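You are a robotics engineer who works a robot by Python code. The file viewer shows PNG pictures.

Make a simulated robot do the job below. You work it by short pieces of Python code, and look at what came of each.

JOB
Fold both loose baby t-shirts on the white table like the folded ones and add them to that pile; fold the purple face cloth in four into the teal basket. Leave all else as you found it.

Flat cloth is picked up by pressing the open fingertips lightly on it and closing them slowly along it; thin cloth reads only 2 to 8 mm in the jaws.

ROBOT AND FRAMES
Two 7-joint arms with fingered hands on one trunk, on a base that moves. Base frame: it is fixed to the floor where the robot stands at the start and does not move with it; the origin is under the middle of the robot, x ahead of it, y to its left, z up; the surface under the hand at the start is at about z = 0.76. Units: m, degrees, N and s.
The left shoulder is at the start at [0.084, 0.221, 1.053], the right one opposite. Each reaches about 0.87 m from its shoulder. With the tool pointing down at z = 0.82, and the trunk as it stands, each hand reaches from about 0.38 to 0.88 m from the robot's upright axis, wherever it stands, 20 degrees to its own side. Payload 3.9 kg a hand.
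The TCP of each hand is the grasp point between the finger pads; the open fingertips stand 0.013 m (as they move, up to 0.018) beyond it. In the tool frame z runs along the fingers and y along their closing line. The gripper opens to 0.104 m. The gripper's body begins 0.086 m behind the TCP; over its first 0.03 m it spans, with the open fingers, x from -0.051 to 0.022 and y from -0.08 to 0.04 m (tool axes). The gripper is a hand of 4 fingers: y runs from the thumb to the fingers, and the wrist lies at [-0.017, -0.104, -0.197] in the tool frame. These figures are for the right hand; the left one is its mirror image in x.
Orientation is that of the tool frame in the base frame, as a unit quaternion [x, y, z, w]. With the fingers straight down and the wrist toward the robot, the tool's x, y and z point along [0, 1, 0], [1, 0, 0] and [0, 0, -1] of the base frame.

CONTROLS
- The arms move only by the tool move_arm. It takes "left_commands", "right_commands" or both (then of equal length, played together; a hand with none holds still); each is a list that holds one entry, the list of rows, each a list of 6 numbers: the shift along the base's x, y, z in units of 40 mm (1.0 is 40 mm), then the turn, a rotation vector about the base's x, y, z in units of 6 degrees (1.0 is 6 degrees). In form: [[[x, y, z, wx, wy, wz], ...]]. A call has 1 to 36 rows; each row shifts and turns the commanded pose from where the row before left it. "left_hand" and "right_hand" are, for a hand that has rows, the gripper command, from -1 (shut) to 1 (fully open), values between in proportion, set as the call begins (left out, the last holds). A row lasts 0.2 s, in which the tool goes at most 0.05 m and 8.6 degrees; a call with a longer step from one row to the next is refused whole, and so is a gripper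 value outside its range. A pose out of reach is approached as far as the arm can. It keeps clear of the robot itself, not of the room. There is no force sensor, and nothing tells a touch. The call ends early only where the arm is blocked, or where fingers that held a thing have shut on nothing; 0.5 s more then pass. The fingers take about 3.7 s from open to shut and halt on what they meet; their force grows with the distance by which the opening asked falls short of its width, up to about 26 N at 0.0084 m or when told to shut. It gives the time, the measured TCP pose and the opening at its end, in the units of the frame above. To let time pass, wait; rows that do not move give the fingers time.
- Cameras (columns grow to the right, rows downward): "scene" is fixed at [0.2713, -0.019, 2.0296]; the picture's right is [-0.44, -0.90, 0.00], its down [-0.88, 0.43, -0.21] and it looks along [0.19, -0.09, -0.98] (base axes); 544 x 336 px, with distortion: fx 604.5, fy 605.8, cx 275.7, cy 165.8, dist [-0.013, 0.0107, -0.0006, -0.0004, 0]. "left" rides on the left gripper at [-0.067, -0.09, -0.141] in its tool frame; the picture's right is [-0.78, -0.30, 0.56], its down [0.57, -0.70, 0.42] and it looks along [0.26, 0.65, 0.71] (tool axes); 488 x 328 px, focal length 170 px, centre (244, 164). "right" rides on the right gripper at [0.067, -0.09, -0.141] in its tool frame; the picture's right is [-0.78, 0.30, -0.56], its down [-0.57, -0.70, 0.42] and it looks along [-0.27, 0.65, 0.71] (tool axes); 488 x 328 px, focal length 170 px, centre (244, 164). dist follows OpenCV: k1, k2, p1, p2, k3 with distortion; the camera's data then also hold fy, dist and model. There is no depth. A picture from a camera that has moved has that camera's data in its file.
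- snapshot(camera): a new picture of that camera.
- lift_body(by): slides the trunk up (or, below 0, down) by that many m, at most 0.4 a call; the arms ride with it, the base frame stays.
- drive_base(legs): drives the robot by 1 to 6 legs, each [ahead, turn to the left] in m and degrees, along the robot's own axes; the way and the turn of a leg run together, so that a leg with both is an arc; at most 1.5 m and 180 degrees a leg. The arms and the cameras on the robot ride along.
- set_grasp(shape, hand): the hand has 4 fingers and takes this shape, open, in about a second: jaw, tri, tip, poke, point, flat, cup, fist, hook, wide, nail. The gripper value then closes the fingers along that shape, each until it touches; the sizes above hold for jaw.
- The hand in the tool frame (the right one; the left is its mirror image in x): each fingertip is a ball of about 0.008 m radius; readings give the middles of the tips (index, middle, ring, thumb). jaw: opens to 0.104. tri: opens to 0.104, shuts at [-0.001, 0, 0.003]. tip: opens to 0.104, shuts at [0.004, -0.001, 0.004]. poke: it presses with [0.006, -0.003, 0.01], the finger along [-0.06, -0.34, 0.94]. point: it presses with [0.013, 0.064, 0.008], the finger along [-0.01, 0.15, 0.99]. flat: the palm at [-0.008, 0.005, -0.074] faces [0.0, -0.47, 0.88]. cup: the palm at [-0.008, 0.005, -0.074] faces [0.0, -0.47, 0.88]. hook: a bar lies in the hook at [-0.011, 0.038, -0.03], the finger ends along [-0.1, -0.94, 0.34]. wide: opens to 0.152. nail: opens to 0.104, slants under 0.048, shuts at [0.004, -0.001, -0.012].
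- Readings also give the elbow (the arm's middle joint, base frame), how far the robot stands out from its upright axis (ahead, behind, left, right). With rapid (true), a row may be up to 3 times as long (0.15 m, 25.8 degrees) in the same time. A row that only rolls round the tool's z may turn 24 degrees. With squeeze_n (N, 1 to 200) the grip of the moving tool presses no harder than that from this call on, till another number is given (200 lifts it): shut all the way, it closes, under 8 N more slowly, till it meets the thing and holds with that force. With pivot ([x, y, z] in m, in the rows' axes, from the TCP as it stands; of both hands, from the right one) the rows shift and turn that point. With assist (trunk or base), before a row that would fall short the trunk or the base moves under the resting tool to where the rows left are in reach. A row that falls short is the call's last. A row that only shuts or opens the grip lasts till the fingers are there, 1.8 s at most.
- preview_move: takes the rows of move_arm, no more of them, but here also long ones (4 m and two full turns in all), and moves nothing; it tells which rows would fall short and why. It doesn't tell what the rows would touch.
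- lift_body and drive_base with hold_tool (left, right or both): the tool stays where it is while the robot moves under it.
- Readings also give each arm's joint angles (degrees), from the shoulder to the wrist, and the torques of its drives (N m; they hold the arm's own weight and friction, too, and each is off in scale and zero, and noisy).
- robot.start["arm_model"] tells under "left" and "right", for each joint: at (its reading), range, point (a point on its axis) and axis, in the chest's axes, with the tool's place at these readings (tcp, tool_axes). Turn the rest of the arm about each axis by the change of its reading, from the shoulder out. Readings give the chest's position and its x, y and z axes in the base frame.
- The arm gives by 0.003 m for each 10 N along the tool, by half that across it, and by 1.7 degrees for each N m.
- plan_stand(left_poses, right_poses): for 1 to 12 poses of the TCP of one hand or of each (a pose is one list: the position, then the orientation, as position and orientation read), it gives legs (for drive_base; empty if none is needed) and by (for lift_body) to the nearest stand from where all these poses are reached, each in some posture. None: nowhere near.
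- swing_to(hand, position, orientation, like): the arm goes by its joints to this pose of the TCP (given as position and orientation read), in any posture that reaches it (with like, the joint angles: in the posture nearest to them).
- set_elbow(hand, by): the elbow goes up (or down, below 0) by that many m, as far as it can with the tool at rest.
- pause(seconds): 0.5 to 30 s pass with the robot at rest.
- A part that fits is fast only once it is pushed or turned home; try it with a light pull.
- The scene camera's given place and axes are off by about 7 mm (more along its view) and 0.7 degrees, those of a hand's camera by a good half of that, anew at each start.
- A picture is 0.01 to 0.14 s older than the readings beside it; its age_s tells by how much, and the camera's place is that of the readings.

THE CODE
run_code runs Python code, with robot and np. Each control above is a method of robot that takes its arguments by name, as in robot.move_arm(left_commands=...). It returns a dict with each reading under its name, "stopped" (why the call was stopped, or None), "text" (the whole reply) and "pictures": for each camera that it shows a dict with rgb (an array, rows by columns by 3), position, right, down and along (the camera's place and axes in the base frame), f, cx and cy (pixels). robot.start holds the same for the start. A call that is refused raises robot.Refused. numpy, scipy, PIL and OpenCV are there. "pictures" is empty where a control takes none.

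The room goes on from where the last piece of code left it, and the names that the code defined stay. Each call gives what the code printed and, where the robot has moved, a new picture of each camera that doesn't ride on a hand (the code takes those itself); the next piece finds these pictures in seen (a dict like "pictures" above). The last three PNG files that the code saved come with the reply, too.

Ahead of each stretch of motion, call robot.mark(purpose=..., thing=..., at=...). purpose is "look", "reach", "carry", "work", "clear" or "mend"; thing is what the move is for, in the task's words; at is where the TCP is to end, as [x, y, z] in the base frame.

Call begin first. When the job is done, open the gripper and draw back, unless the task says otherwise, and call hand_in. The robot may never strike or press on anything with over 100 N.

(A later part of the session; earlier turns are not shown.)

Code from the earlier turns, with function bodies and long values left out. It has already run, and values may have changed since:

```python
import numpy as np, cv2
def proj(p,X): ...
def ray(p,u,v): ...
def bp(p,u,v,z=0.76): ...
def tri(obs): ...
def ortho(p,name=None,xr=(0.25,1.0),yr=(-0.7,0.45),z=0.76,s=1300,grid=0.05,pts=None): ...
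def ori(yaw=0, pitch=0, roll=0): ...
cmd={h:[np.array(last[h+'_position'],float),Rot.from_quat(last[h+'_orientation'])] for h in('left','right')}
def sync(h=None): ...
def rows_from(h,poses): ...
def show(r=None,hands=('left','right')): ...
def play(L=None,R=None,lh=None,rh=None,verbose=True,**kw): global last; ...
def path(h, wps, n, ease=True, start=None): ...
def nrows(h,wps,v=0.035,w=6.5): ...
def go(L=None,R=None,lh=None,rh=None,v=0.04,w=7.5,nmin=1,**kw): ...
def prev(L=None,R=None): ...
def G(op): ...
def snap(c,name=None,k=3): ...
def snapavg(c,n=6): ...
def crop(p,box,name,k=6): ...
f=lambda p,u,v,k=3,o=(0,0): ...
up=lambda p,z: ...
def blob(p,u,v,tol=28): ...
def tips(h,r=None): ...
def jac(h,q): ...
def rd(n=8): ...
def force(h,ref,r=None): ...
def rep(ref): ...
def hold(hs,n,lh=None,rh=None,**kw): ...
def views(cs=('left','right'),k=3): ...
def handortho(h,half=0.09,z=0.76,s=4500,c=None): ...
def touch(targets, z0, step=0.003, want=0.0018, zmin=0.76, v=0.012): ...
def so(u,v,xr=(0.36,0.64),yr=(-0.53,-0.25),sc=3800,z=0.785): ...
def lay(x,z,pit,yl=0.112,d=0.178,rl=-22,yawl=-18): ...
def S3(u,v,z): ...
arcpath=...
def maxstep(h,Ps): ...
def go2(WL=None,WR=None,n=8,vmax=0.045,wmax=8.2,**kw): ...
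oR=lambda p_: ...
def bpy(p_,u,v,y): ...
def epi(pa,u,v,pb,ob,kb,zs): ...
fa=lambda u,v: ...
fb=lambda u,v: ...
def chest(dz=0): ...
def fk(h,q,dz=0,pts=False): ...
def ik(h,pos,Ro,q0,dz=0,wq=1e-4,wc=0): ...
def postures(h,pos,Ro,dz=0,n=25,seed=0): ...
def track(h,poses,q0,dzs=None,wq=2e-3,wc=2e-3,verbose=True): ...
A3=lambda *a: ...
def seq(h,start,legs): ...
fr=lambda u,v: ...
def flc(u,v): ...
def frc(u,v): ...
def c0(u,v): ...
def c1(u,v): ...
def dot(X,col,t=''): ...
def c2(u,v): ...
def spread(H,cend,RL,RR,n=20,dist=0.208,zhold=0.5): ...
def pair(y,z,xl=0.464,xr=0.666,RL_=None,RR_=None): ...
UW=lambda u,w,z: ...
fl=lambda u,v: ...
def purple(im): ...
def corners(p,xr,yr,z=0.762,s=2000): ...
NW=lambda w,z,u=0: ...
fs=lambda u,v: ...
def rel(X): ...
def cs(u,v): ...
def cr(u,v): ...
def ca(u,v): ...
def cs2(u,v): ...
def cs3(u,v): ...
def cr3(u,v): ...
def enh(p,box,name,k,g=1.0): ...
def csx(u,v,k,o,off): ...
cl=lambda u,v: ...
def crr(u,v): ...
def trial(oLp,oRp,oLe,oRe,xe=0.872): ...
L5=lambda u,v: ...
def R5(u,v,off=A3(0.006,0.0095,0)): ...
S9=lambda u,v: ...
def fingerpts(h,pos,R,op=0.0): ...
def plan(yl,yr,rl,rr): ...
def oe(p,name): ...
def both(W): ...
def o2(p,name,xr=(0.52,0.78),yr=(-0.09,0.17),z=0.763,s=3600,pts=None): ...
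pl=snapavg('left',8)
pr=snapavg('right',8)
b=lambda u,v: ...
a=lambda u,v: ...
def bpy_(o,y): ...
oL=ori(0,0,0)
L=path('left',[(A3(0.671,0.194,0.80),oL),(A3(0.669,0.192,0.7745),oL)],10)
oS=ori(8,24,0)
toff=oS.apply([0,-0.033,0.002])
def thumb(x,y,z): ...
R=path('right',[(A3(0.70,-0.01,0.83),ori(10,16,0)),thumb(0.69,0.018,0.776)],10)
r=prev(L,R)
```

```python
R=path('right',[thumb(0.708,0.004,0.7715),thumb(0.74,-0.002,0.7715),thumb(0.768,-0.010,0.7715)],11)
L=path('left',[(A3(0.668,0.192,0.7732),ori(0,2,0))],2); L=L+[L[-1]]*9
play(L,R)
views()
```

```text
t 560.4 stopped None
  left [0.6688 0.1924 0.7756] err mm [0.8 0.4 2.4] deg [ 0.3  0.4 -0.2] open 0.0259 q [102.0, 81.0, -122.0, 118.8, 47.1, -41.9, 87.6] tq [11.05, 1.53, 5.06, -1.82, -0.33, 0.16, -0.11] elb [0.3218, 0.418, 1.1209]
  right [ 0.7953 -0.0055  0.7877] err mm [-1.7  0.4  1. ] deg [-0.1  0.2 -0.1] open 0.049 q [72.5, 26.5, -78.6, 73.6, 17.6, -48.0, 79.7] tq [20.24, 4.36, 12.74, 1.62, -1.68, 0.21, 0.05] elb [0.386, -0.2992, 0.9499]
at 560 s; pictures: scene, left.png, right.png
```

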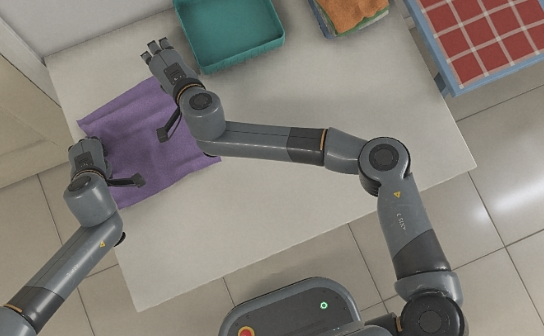

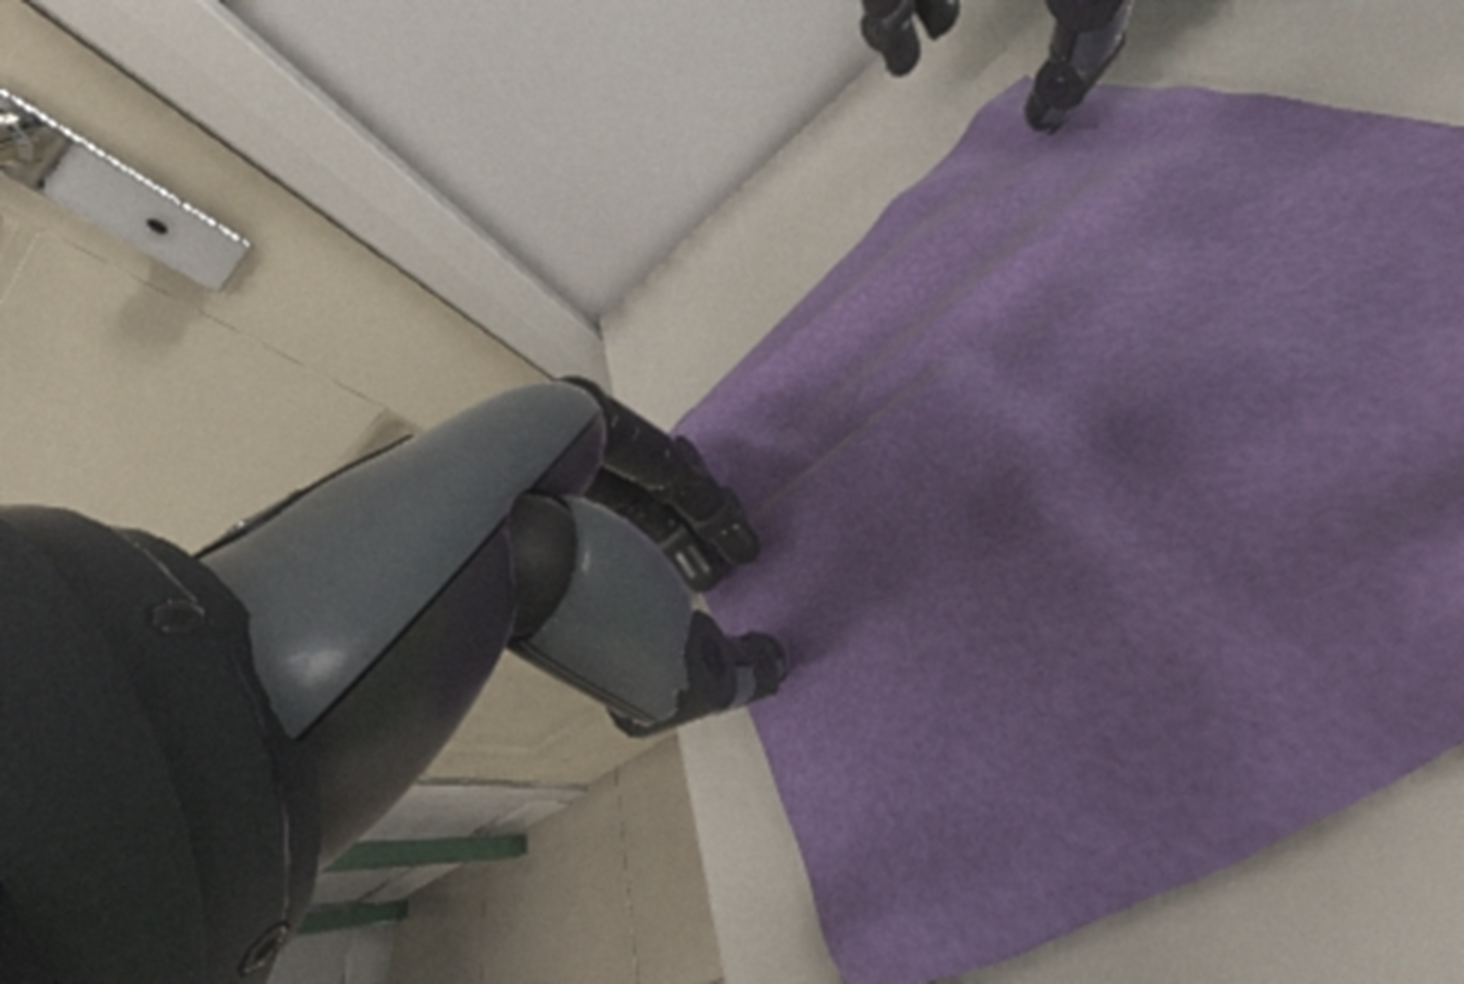

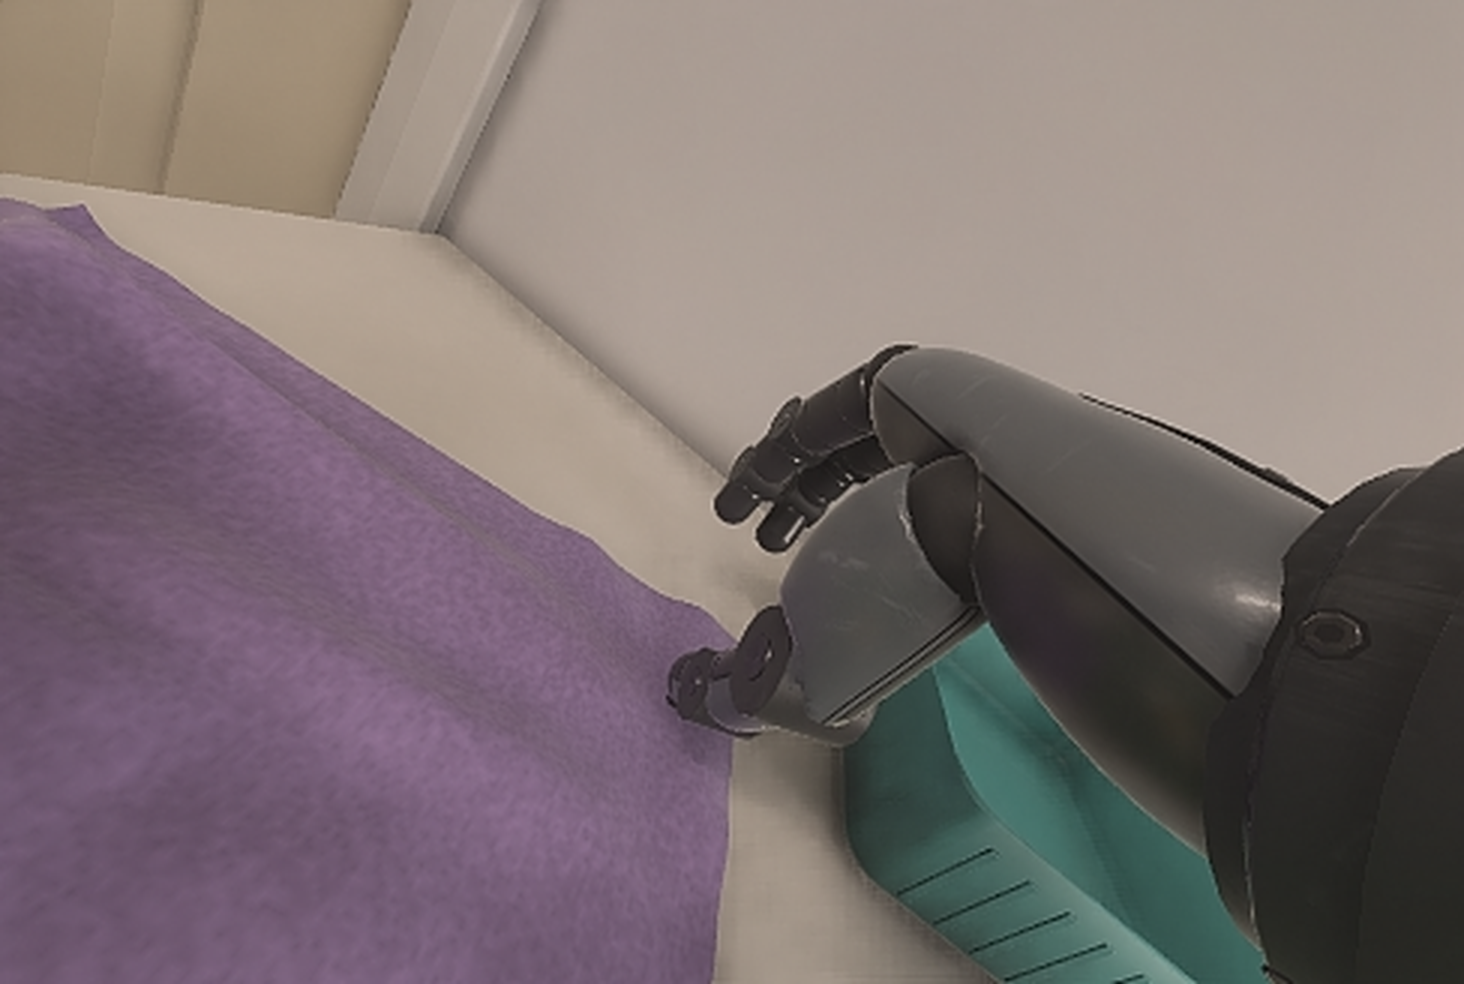

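```python
R=path('right',[(A3(0.775,-0.012,0.822),ori(6,16,0)),(A3(0.692,-0.022,0.825),ori(2,1,0))],9)
robot.mark(purpose='mend',thing='purple face cloth',at=[0.69,-0.024,0.769])
play(R=R,rh=G(0.026))
pl=snapavg('left',6); pr=snapavg('right',6); ps=snapavg('scene',6)
o2(pl,'a.png',xr=(0.52,0.84),yr=(-0.08,0.24),s=3000,z=0.761,pts=tips('left'))
o2(pr,'b.png',xr=(0.52,0.84),yr=(-0.08,0.24),s=3000,z=0.761,pts=tips('right'))
o2(ps,'c.png',xr=(0.52,0.84),yr=(-0.08,0.24),s=3000,z=0.761)
```

```text
t 563.2 stopped None
  right [ 0.6909 -0.0214  0.8257] err mm [-1.1  0.6  0.7] deg [-0.4  0.1  0.1] open 0.0263 q [79.1, 35.1, -72.6, 93.8, 49.3, -74.4, 72.0] tq [19.62, 3.99, 13.76, 0.4, -1.99, 0.48, 0.0] elb [0.3861, -0.33, 0.9992]
at 563 s; pictures: scene, a.png, b.png, c.png
```

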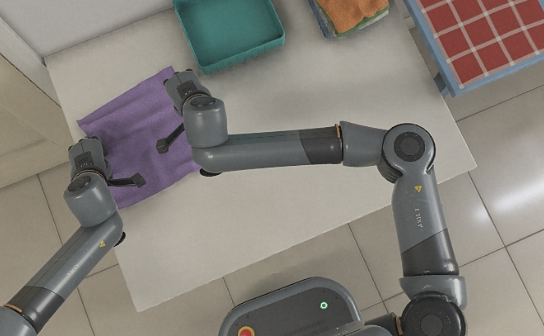

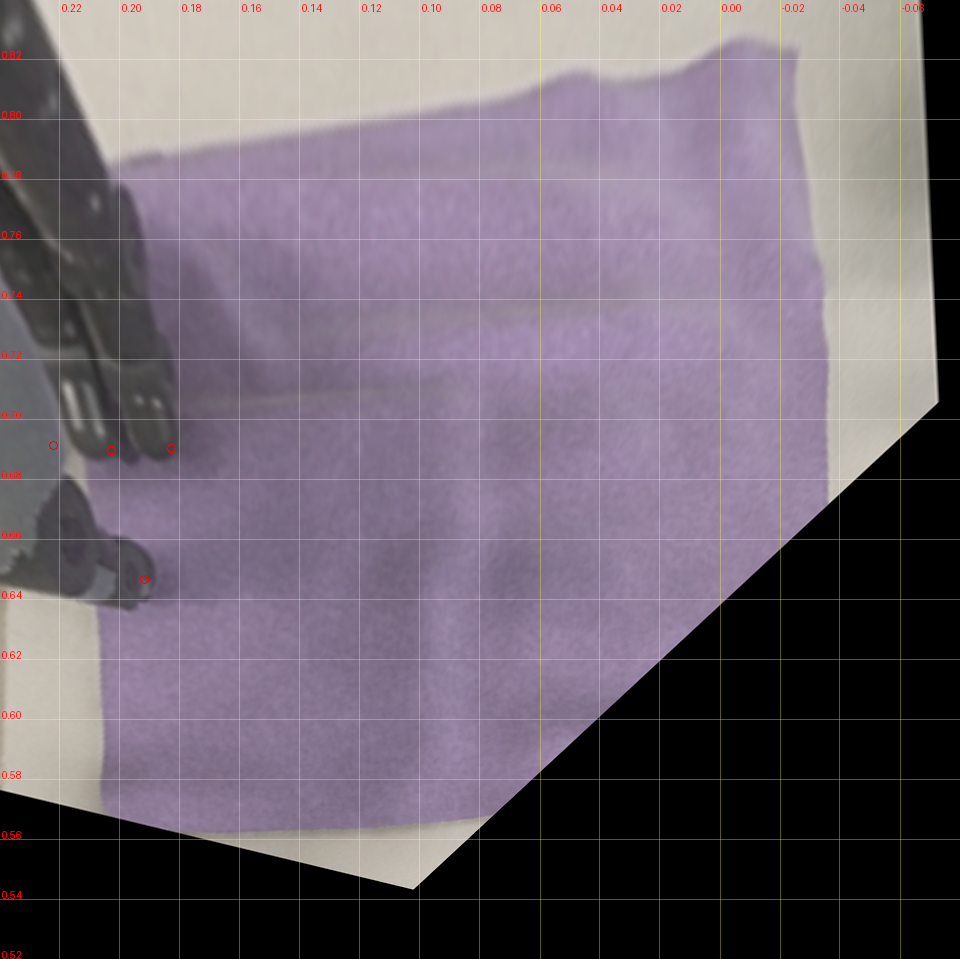

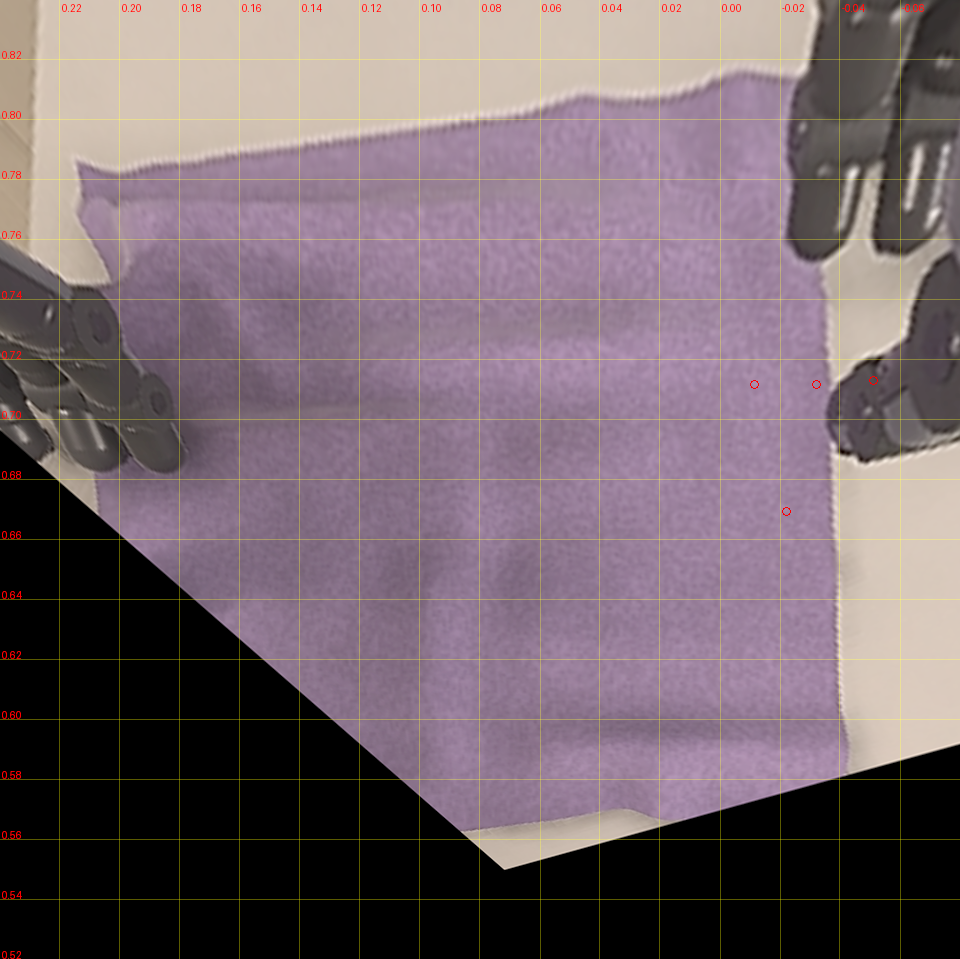

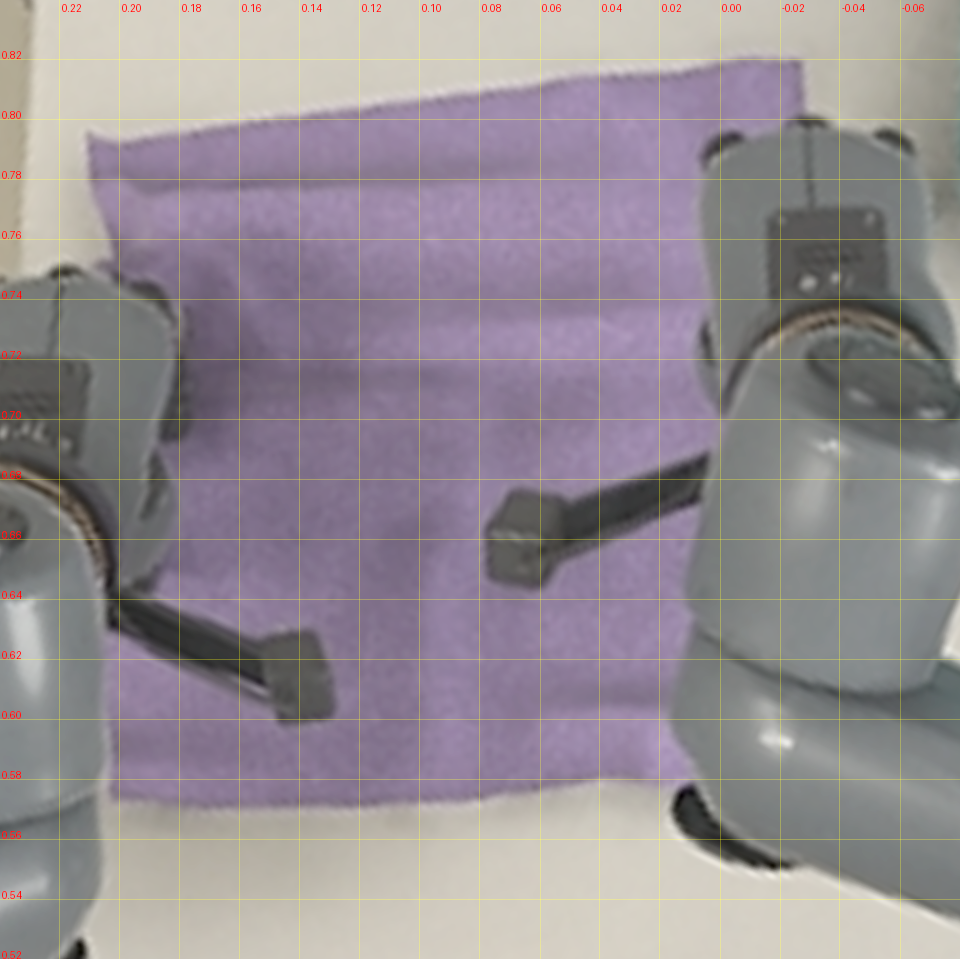

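```python
oR=ori(3,0,0); p=A3(0.6872,-0.0228,0.7680)
R=path('right',[(p+[0,0,0.014],oR),(p,oR)],7)
play(R=R)
print(np.round(tips('right'),4)); print(np.round(tips('left'),4))
hold('lr',2,-1,-1)
L=path('left',[(cmd['left'][0]+[0,0,0.045],cmd['left'][1])],5); R=path('right',[(p+[0,0,0.045],oR)],5)
play(L,R)
views()
```

```text
t 565.0 stopped None
  right [ 0.6867 -0.0222  0.7694] err mm [-0.5  0.6  1.4] deg [-0.4  0.2 -0.4] open 0.0263 q [74.3, 33.5, -75.4, 92.5, 44.8, -70.9, 73.2] tq [18.1, 4.42, 13.17, 1.42, -1.67, 0.25, 0.02] elb [0.382, -0.3297, 0.9721]
[[ 0.7073 -0.0122  0.7644]
 [ 0.7077 -0.0327  0.7649]
 [ 0.7092 -0.0518  0.7694]
 [ 0.6651 -0.0233  0.7665]]
[[0.6905 0.1827 0.7716]
 [0.69   0.2029 0.7716]
 [0.6916 0.2222 0.7766]
 [0.6468 0.1917 0.7716]]
t 567.1 stopped None
  left [0.6686 0.191  0.776 ] err mm [ 0.6 -1.   2.8] deg [ 0.2  0.1 -0.3] open 0.0 q [102.0, 81.1, -121.9, 119.0, 46.6, -42.0, 88.0] tq [10.29, 2.64, 4.15, -2.32, -0.17, -0.38, -0.13] elb [0.3219, 0.4179, 1.1208]
  right [ 0.6861 -0.0226  0.7705] err mm [-1.1  0.2  2.5] deg [-0.4  0.1 -0.4] open 0.0 q [74.4, 33.6, -75.3, 92.6, 44.9, -70.9, 73.2] tq [17.45, 3.88, 11.89, 0.79, -1.39, 0.18, -0.01] elb [0.382, -0.3297, 0.9721]
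t 568.6 stopped None
  left [0.6688 0.1926 0.8175] err mm [ 0.8  0.6 -0.7] deg [ 0.1  0.5 -0.1] open 0.0 q [108.4, 83.7, -121.9, 120.9, 55.1, -44.4, 81.7] tq [12.56, 1.52, 7.42, -3.22, -1.11, 0.04, -0.04] elb [0.307, 0.421, 1.1382]
  right [ 0.687  -0.0221  0.8142] err mm [-0.2  0.7  1.2] deg [-0.4  0.2 -0.4] open 0.0 q [77.9, 35.0, -72.8, 94.1, 49.3, -74.1, 71.6] tq [19.51, 4.61, 13.89, 0.69, -1.94, 0.37, 0.02] elb [0.3839, -0.331, 0.994]
at 569 s; pictures: scene, left.png, right.png
```

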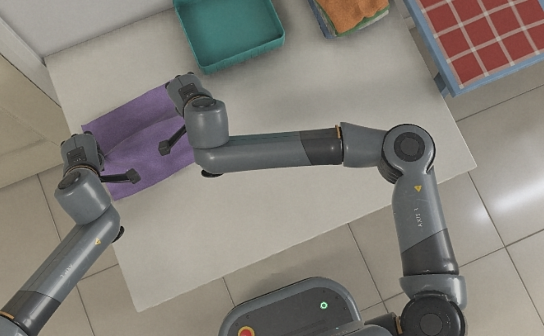

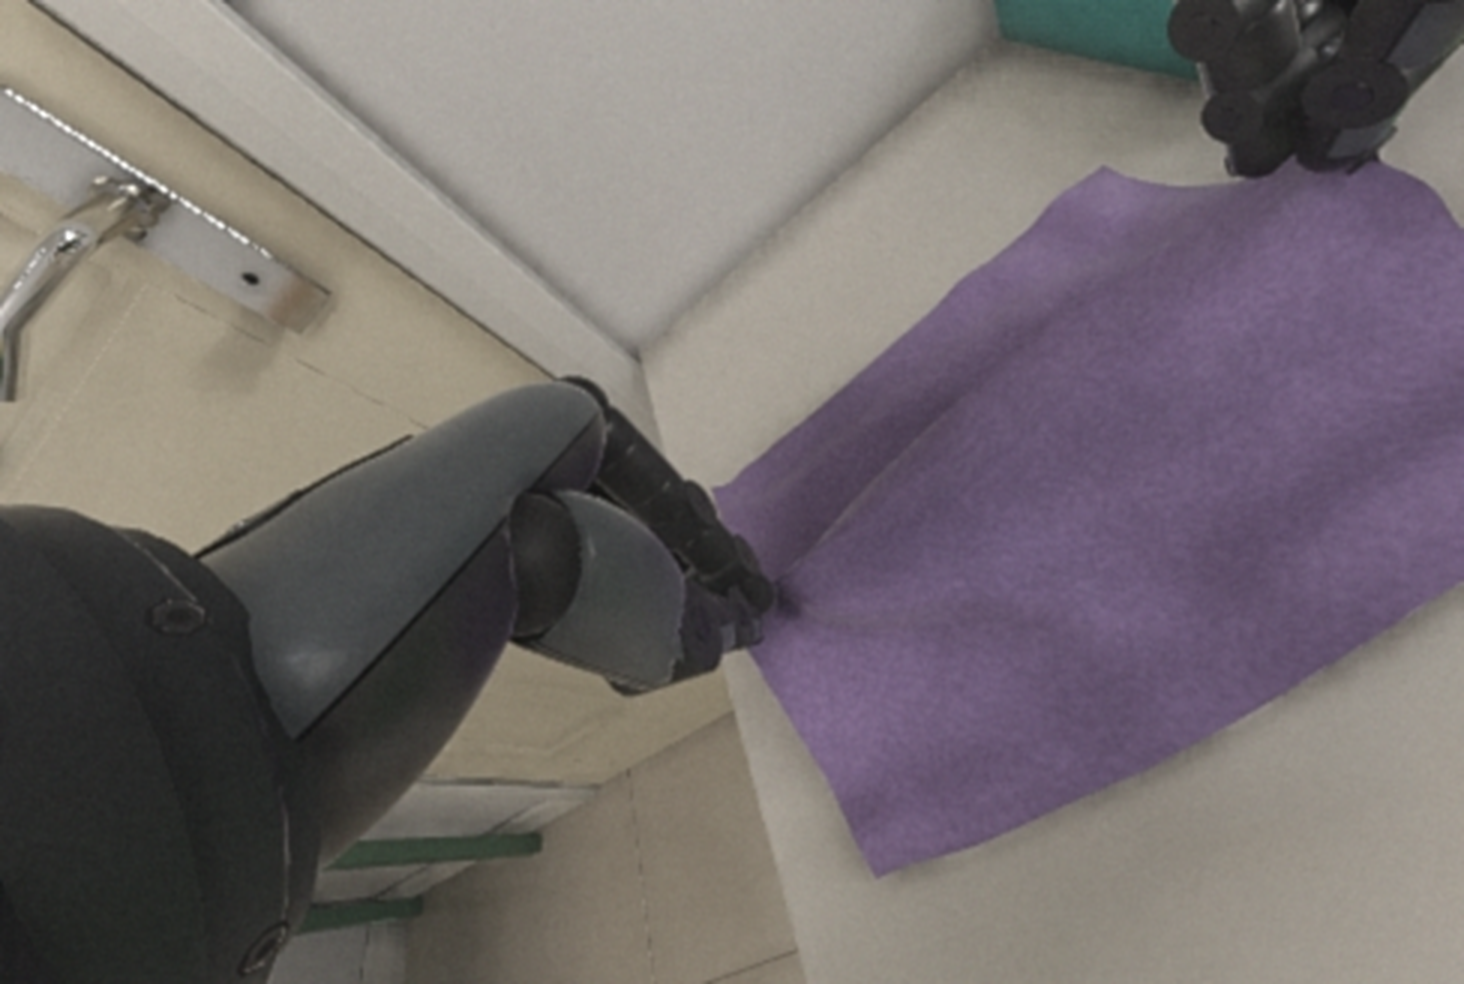

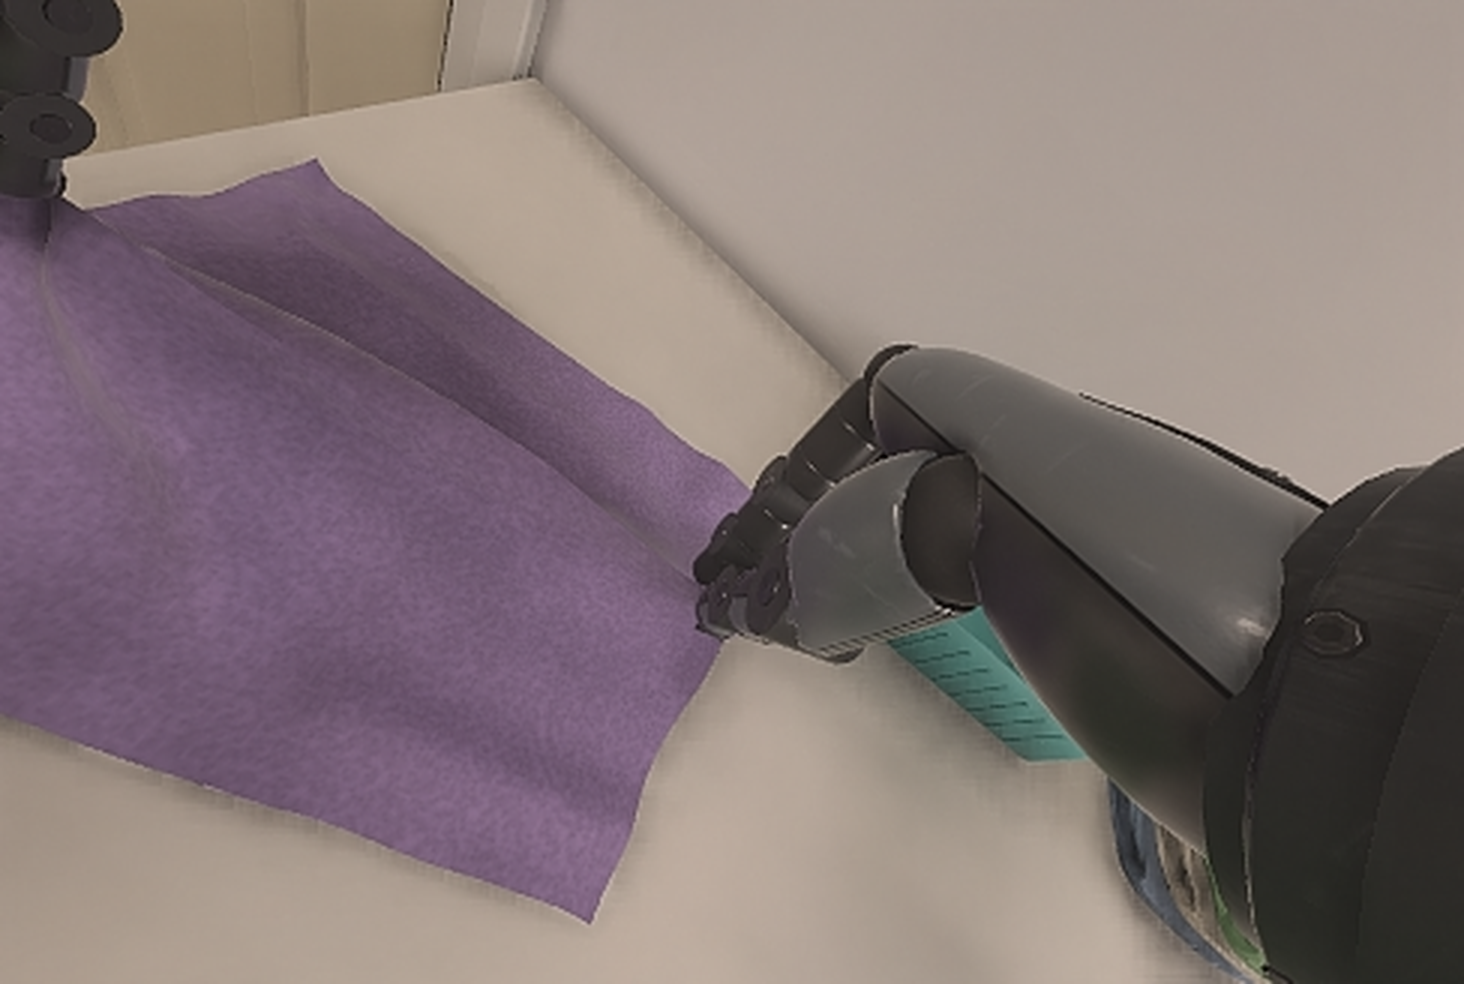

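```python
def line(cx,cy,z,ang,half,pl_,pr_,dyl=0,dyr=0,rl=0,rr=0,dzl=0.004):
    u=np.array([np.sin(np.radians(ang)),-np.cos(np.radians(ang)),0]); c=A3(cx,cy,z)
    return (c-half*u+[0,0,dzl],ori(ang+dyl,pl_,rl)),(c+half*u,ori(ang+dyr,pr_,rr))
h_=0.1078
print(np.linalg.norm((cmd['left'][0]-cmd['right'][0])[:2])/2)
W=[line(0.682,0.09,0.865,12,h_,3,3,-6,-1),line(0.69,0.11,0.905,32,h_,6,6,-8,0),line(0.70,0.13,0.90,50,h_,10,10,-12,0)]
L=arcpath('left',[w[0] for w in W],14);R=arcpath('right',[w[1] for w in W],14)
v=np.array([np.cos(np.radians(50)),np.sin(np.radians(50))]); F=np.array([0.575,-0.015])
D=[line(*(F+s*v),z,50,h_,p,p,dy,0) for s,z,p,dy in [(0.165,0.872,14,-12),(0.125,0.856,18,-12),(0.085,0.832,24,-13),(0.045,0.804,31,-14),(0.02,0.789,35,-15),(0.0,0.784,36,-15)]]
L2=path('left',[w[0] for w in D],20,start=L[-1]);R2=path('right',[w[1] for w in D],20,start=R[-1])
r=prev(L+L2,R+R2)
if 'every row is in reach' in r['text']:
    robot.mark(purpose='work',thing='purple face cloth',at=list(D[-1][1][0]))
    play(L,R); views()
```

```text
0.10782819668342784
every row is in reach
left fingertips at the last pose, as now bent (base frame): [[0.498, 0.05, 0.785], [0.493, 0.068, 0.784], [0.476, 0.078, 0.787], [0.488, 0.054, 0.782]]
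right fingertips at the last pose, as now bent (base frame): [[0.654, -0.076, 0.784], [0.669, -0.087, 0.784], [0.678, -0.103, 0.785], [0.654, -0.087, 0.777]]
t 571.9 stopped None
  left [0.6175 0.1997 0.903 ] err mm [ 0.1  0.4 -1. ] deg [-0.3  0.6 -0.1] open 0.0 q [119.4, 82.2, -117.4, 132.4, 62.0, -83.8, 116.8] tq [12.52, 0.73, 6.98, -3.93, -1.28, -0.38, -0.11] elb [0.3019, 0.407, 1.169]
  right [0.7815 0.0612 0.9009] err mm [-1.1  0.5  0.9] deg [-0.5  0.2 -0.4] open 0.0 q [88.8, 16.8, -59.2, 51.3, 84.1, -53.4, -5.4] tq [22.46, 5.44, 9.82, 1.58, -1.11, 1.25, 0.01] elb [0.404, -0.229, 1.0279]
at 572 s; pictures: scene, left.png, right.png
```

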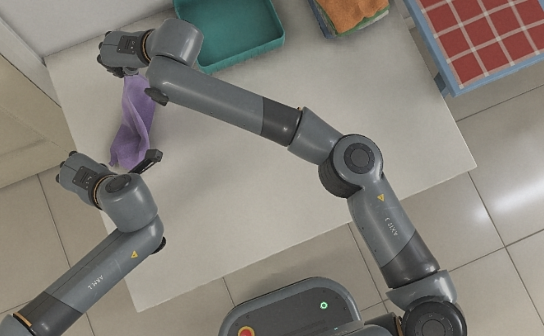

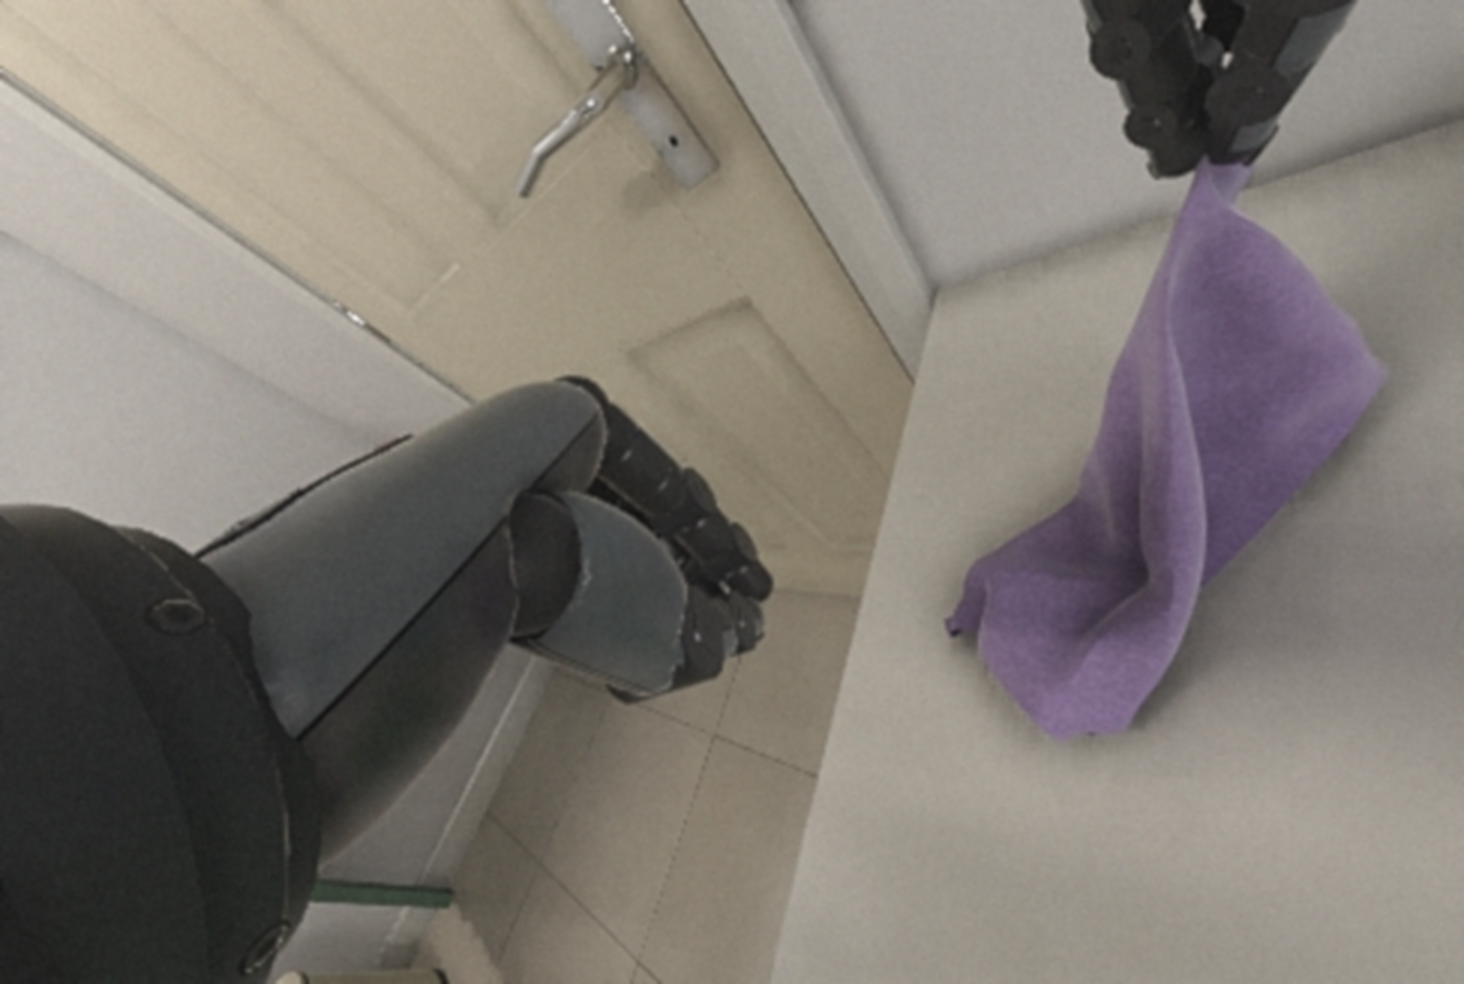

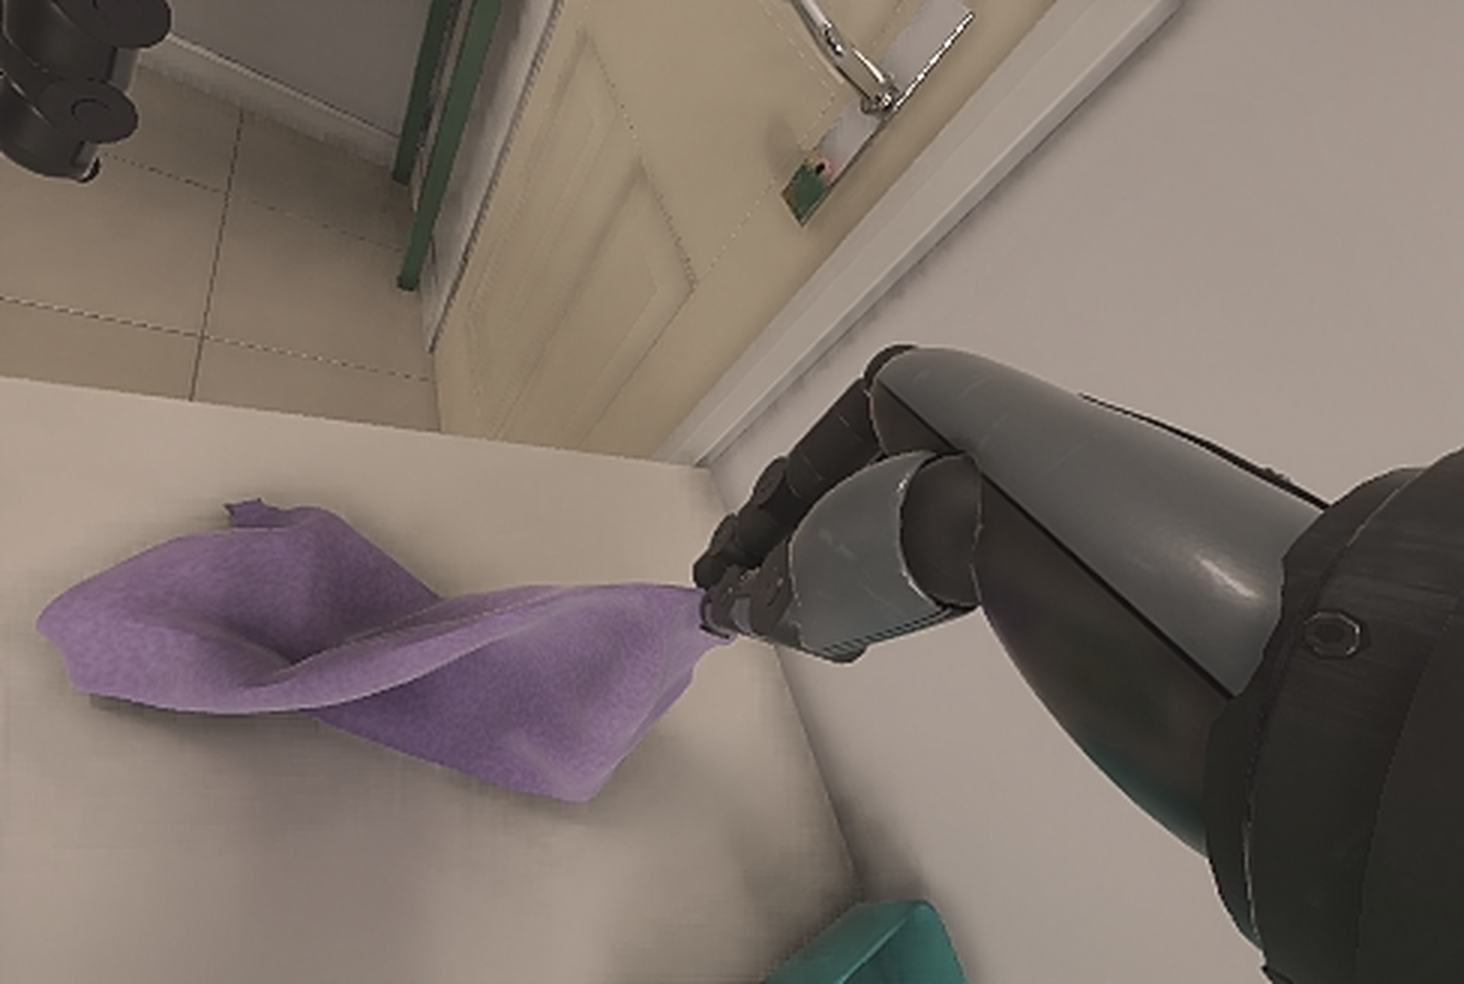

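```python
pl=snapavg('left',8); pr=snapavg('right',8); ps=snapavg('scene',8)
enh(pl,(295,130,435,260),'a.png',8,0.9); enh(pr,(0,150,170,260),'b.png',7,0.9)
o2(ps,'c.png',xr=(0.56,0.86),yr=(-0.03,0.25),s=3200,z=0.77)
```

```text
at 572 s; pictures: a.png, b.png, c.png
```

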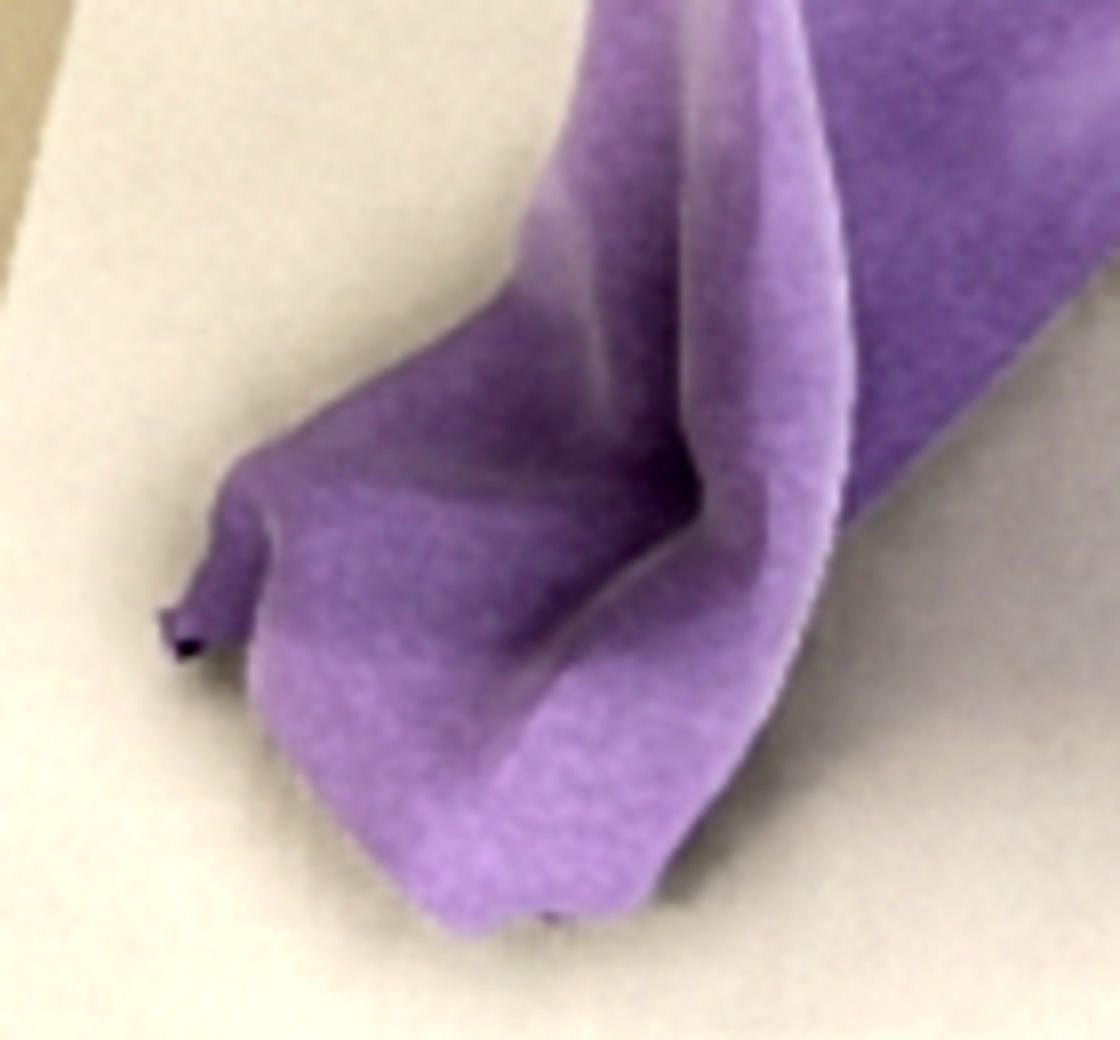

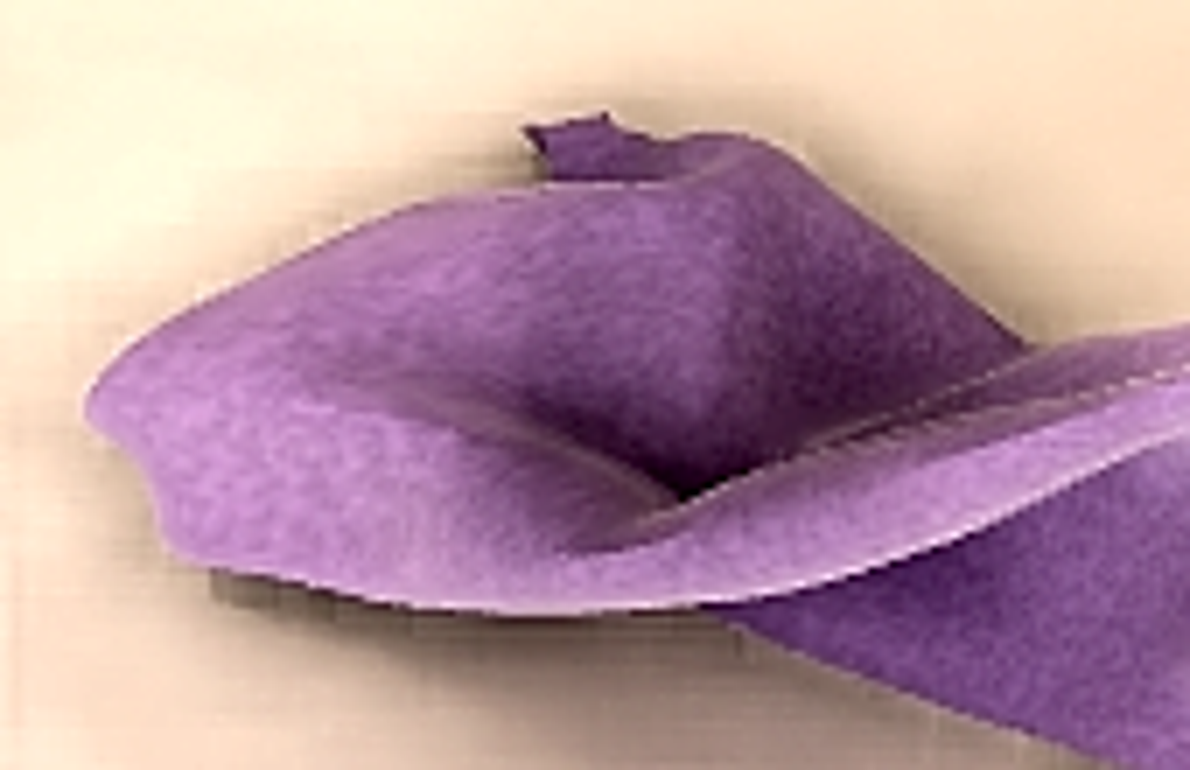

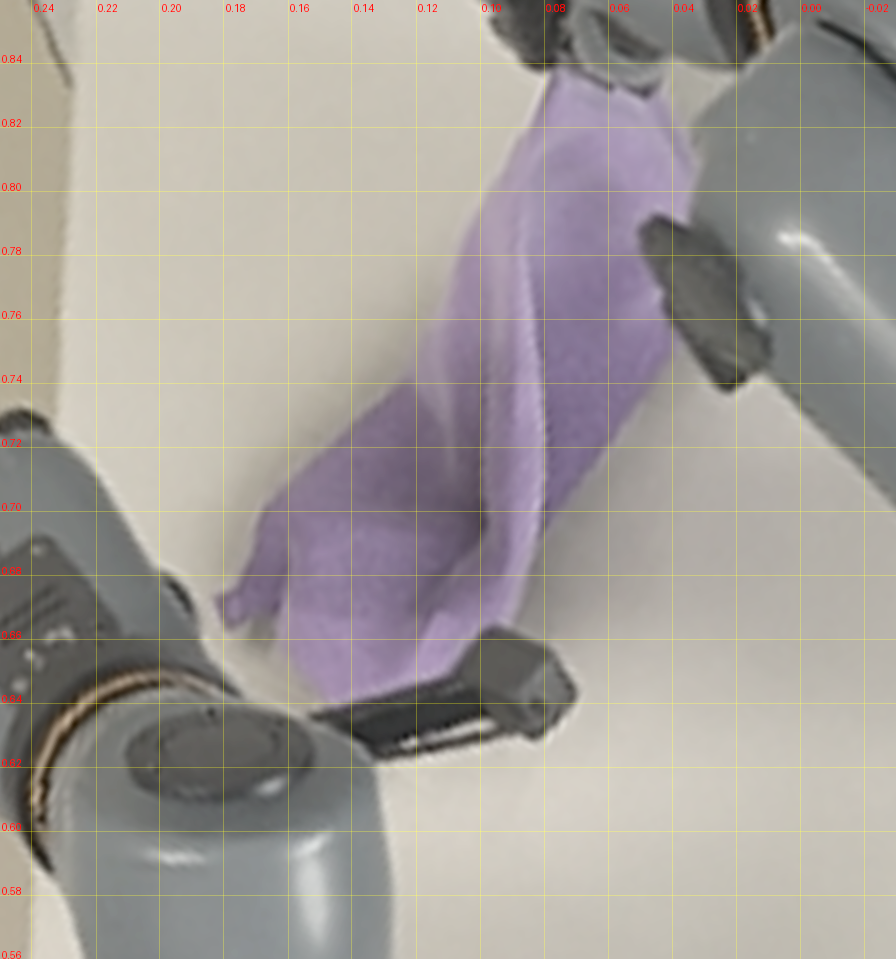

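```python
a=lambda u,v:f(pl,u,v,8,(295,130)); b=lambda u,v:f(pr,u,v,7,(0,150))
for n,o in dict(tip=[a(460,935),b(85,410)],cor=[a(645,900),b(170,555)],dent=[a(545,910),b(150,480)],ridge=[a(545,665),b(400,400)],val=[a(700,500),b(685,495)],c3=[a(160,610),b(607,115)],notch=[a(190,660),b(525,130)],S=[a(270,520),b(690,180)],e1=[a(250,690),b(420,205)],top=[a(240,460),b(740,135)]).items():
    X,e=tri(o); print(n,np.round(X,4),e)
print(pl['position'],pr['position'])
```

```text
tip [0.6146 0.1237 0.783 ] [array([1.4, 1.1]), array([ 1.7, -1.7])]
cor [0.624  0.102  0.7848] [array([1.6, 1.2]), array([ 1.7, -1.8])]
dent [0.6207 0.1138 0.7813] [array([1.5, 1.2]), array([ 1.7, -1.8])]
ridge [0.6448 0.1086 0.8144] [array([2.2, 1.5]), array([ 2. , -2.4])]
val [0.6726 0.0925 0.8084] [array([2. , 1.1]), array([ 1.4, -2. ])]
c3 [0.6639 0.1776 0.7711] [array([0.6, 0.5]), array([ 0.6, -0.8])]
notch [0.653  0.1691 0.778 ] [array([0.2, 0.2]), array([ 0.2, -0.2])]
S [0.6742 0.1527 0.7916] [array([1. , 0.8]), array([ 0.9, -1.2])]
e1 [0.6437 0.152  0.7889] [array([2.4, 1.8]), array([ 2.4, -2.9])]
top [0.6799 0.1547 0.8034] [array([1. , 0.8]), array([ 0.9, -1.2])]
[0.5708 0.078  1.0272] [0.6568 0.0197 1.025 ]
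at 572 s; pictures: none, as the robot has not moved
```

```python
oL=ori(48,2,-8)
L=path('left',[(A3(0.622,0.15,0.865),ori(44,5,-6)),(A3(0.633,0.110,0.832),oL)],9)
L2=path('left',[(A3(0.633,0.108,0.786),oL)],4,start=L[-1])
r=prev(L=L+L2)
if 'every row is in reach' in r['text']:
    robot.mark(purpose='mend',thing='purple face cloth',at=[0.633,0.108,0.787])
    play(L=L,lh=G(0.04))
    pl1=snapavg('left',6); pr1=snapavg('right',6)
    print(np.round(tips('left'),4))
    enh(pl1,(190,110,390,300),'a.png',6,0.9); crop(pr1,(0,80,260,300),'b.png',5)
```

```text
every row is in reach
left fingertips at the last pose, as now bent (base frame): [[0.642, 0.106, 0.782], [0.628, 0.118, 0.78], [0.614, 0.131, 0.781], [0.629, 0.104, 0.784]]
t 574.8 stopped None
  left [0.6336 0.1102 0.8312] err mm [ 0.6  0.2 -0.8] deg [-0.3  0.4  0. ] open 0.041 q [111.5, 63.7, -114.1, 123.1, 67.9, -79.6, 139.4] tq [13.82, 3.15, 6.67, -3.84, -1.16, -0.47, -0.11] elb [0.372, 0.342, 1.1579]
[[0.659  0.1243 0.8281]
 [0.6446 0.1376 0.8263]
 [0.6279 0.1525 0.8277]
 [0.6145 0.0884 0.8289]]
at 575 s; pictures: scene, a.png, b.png
```

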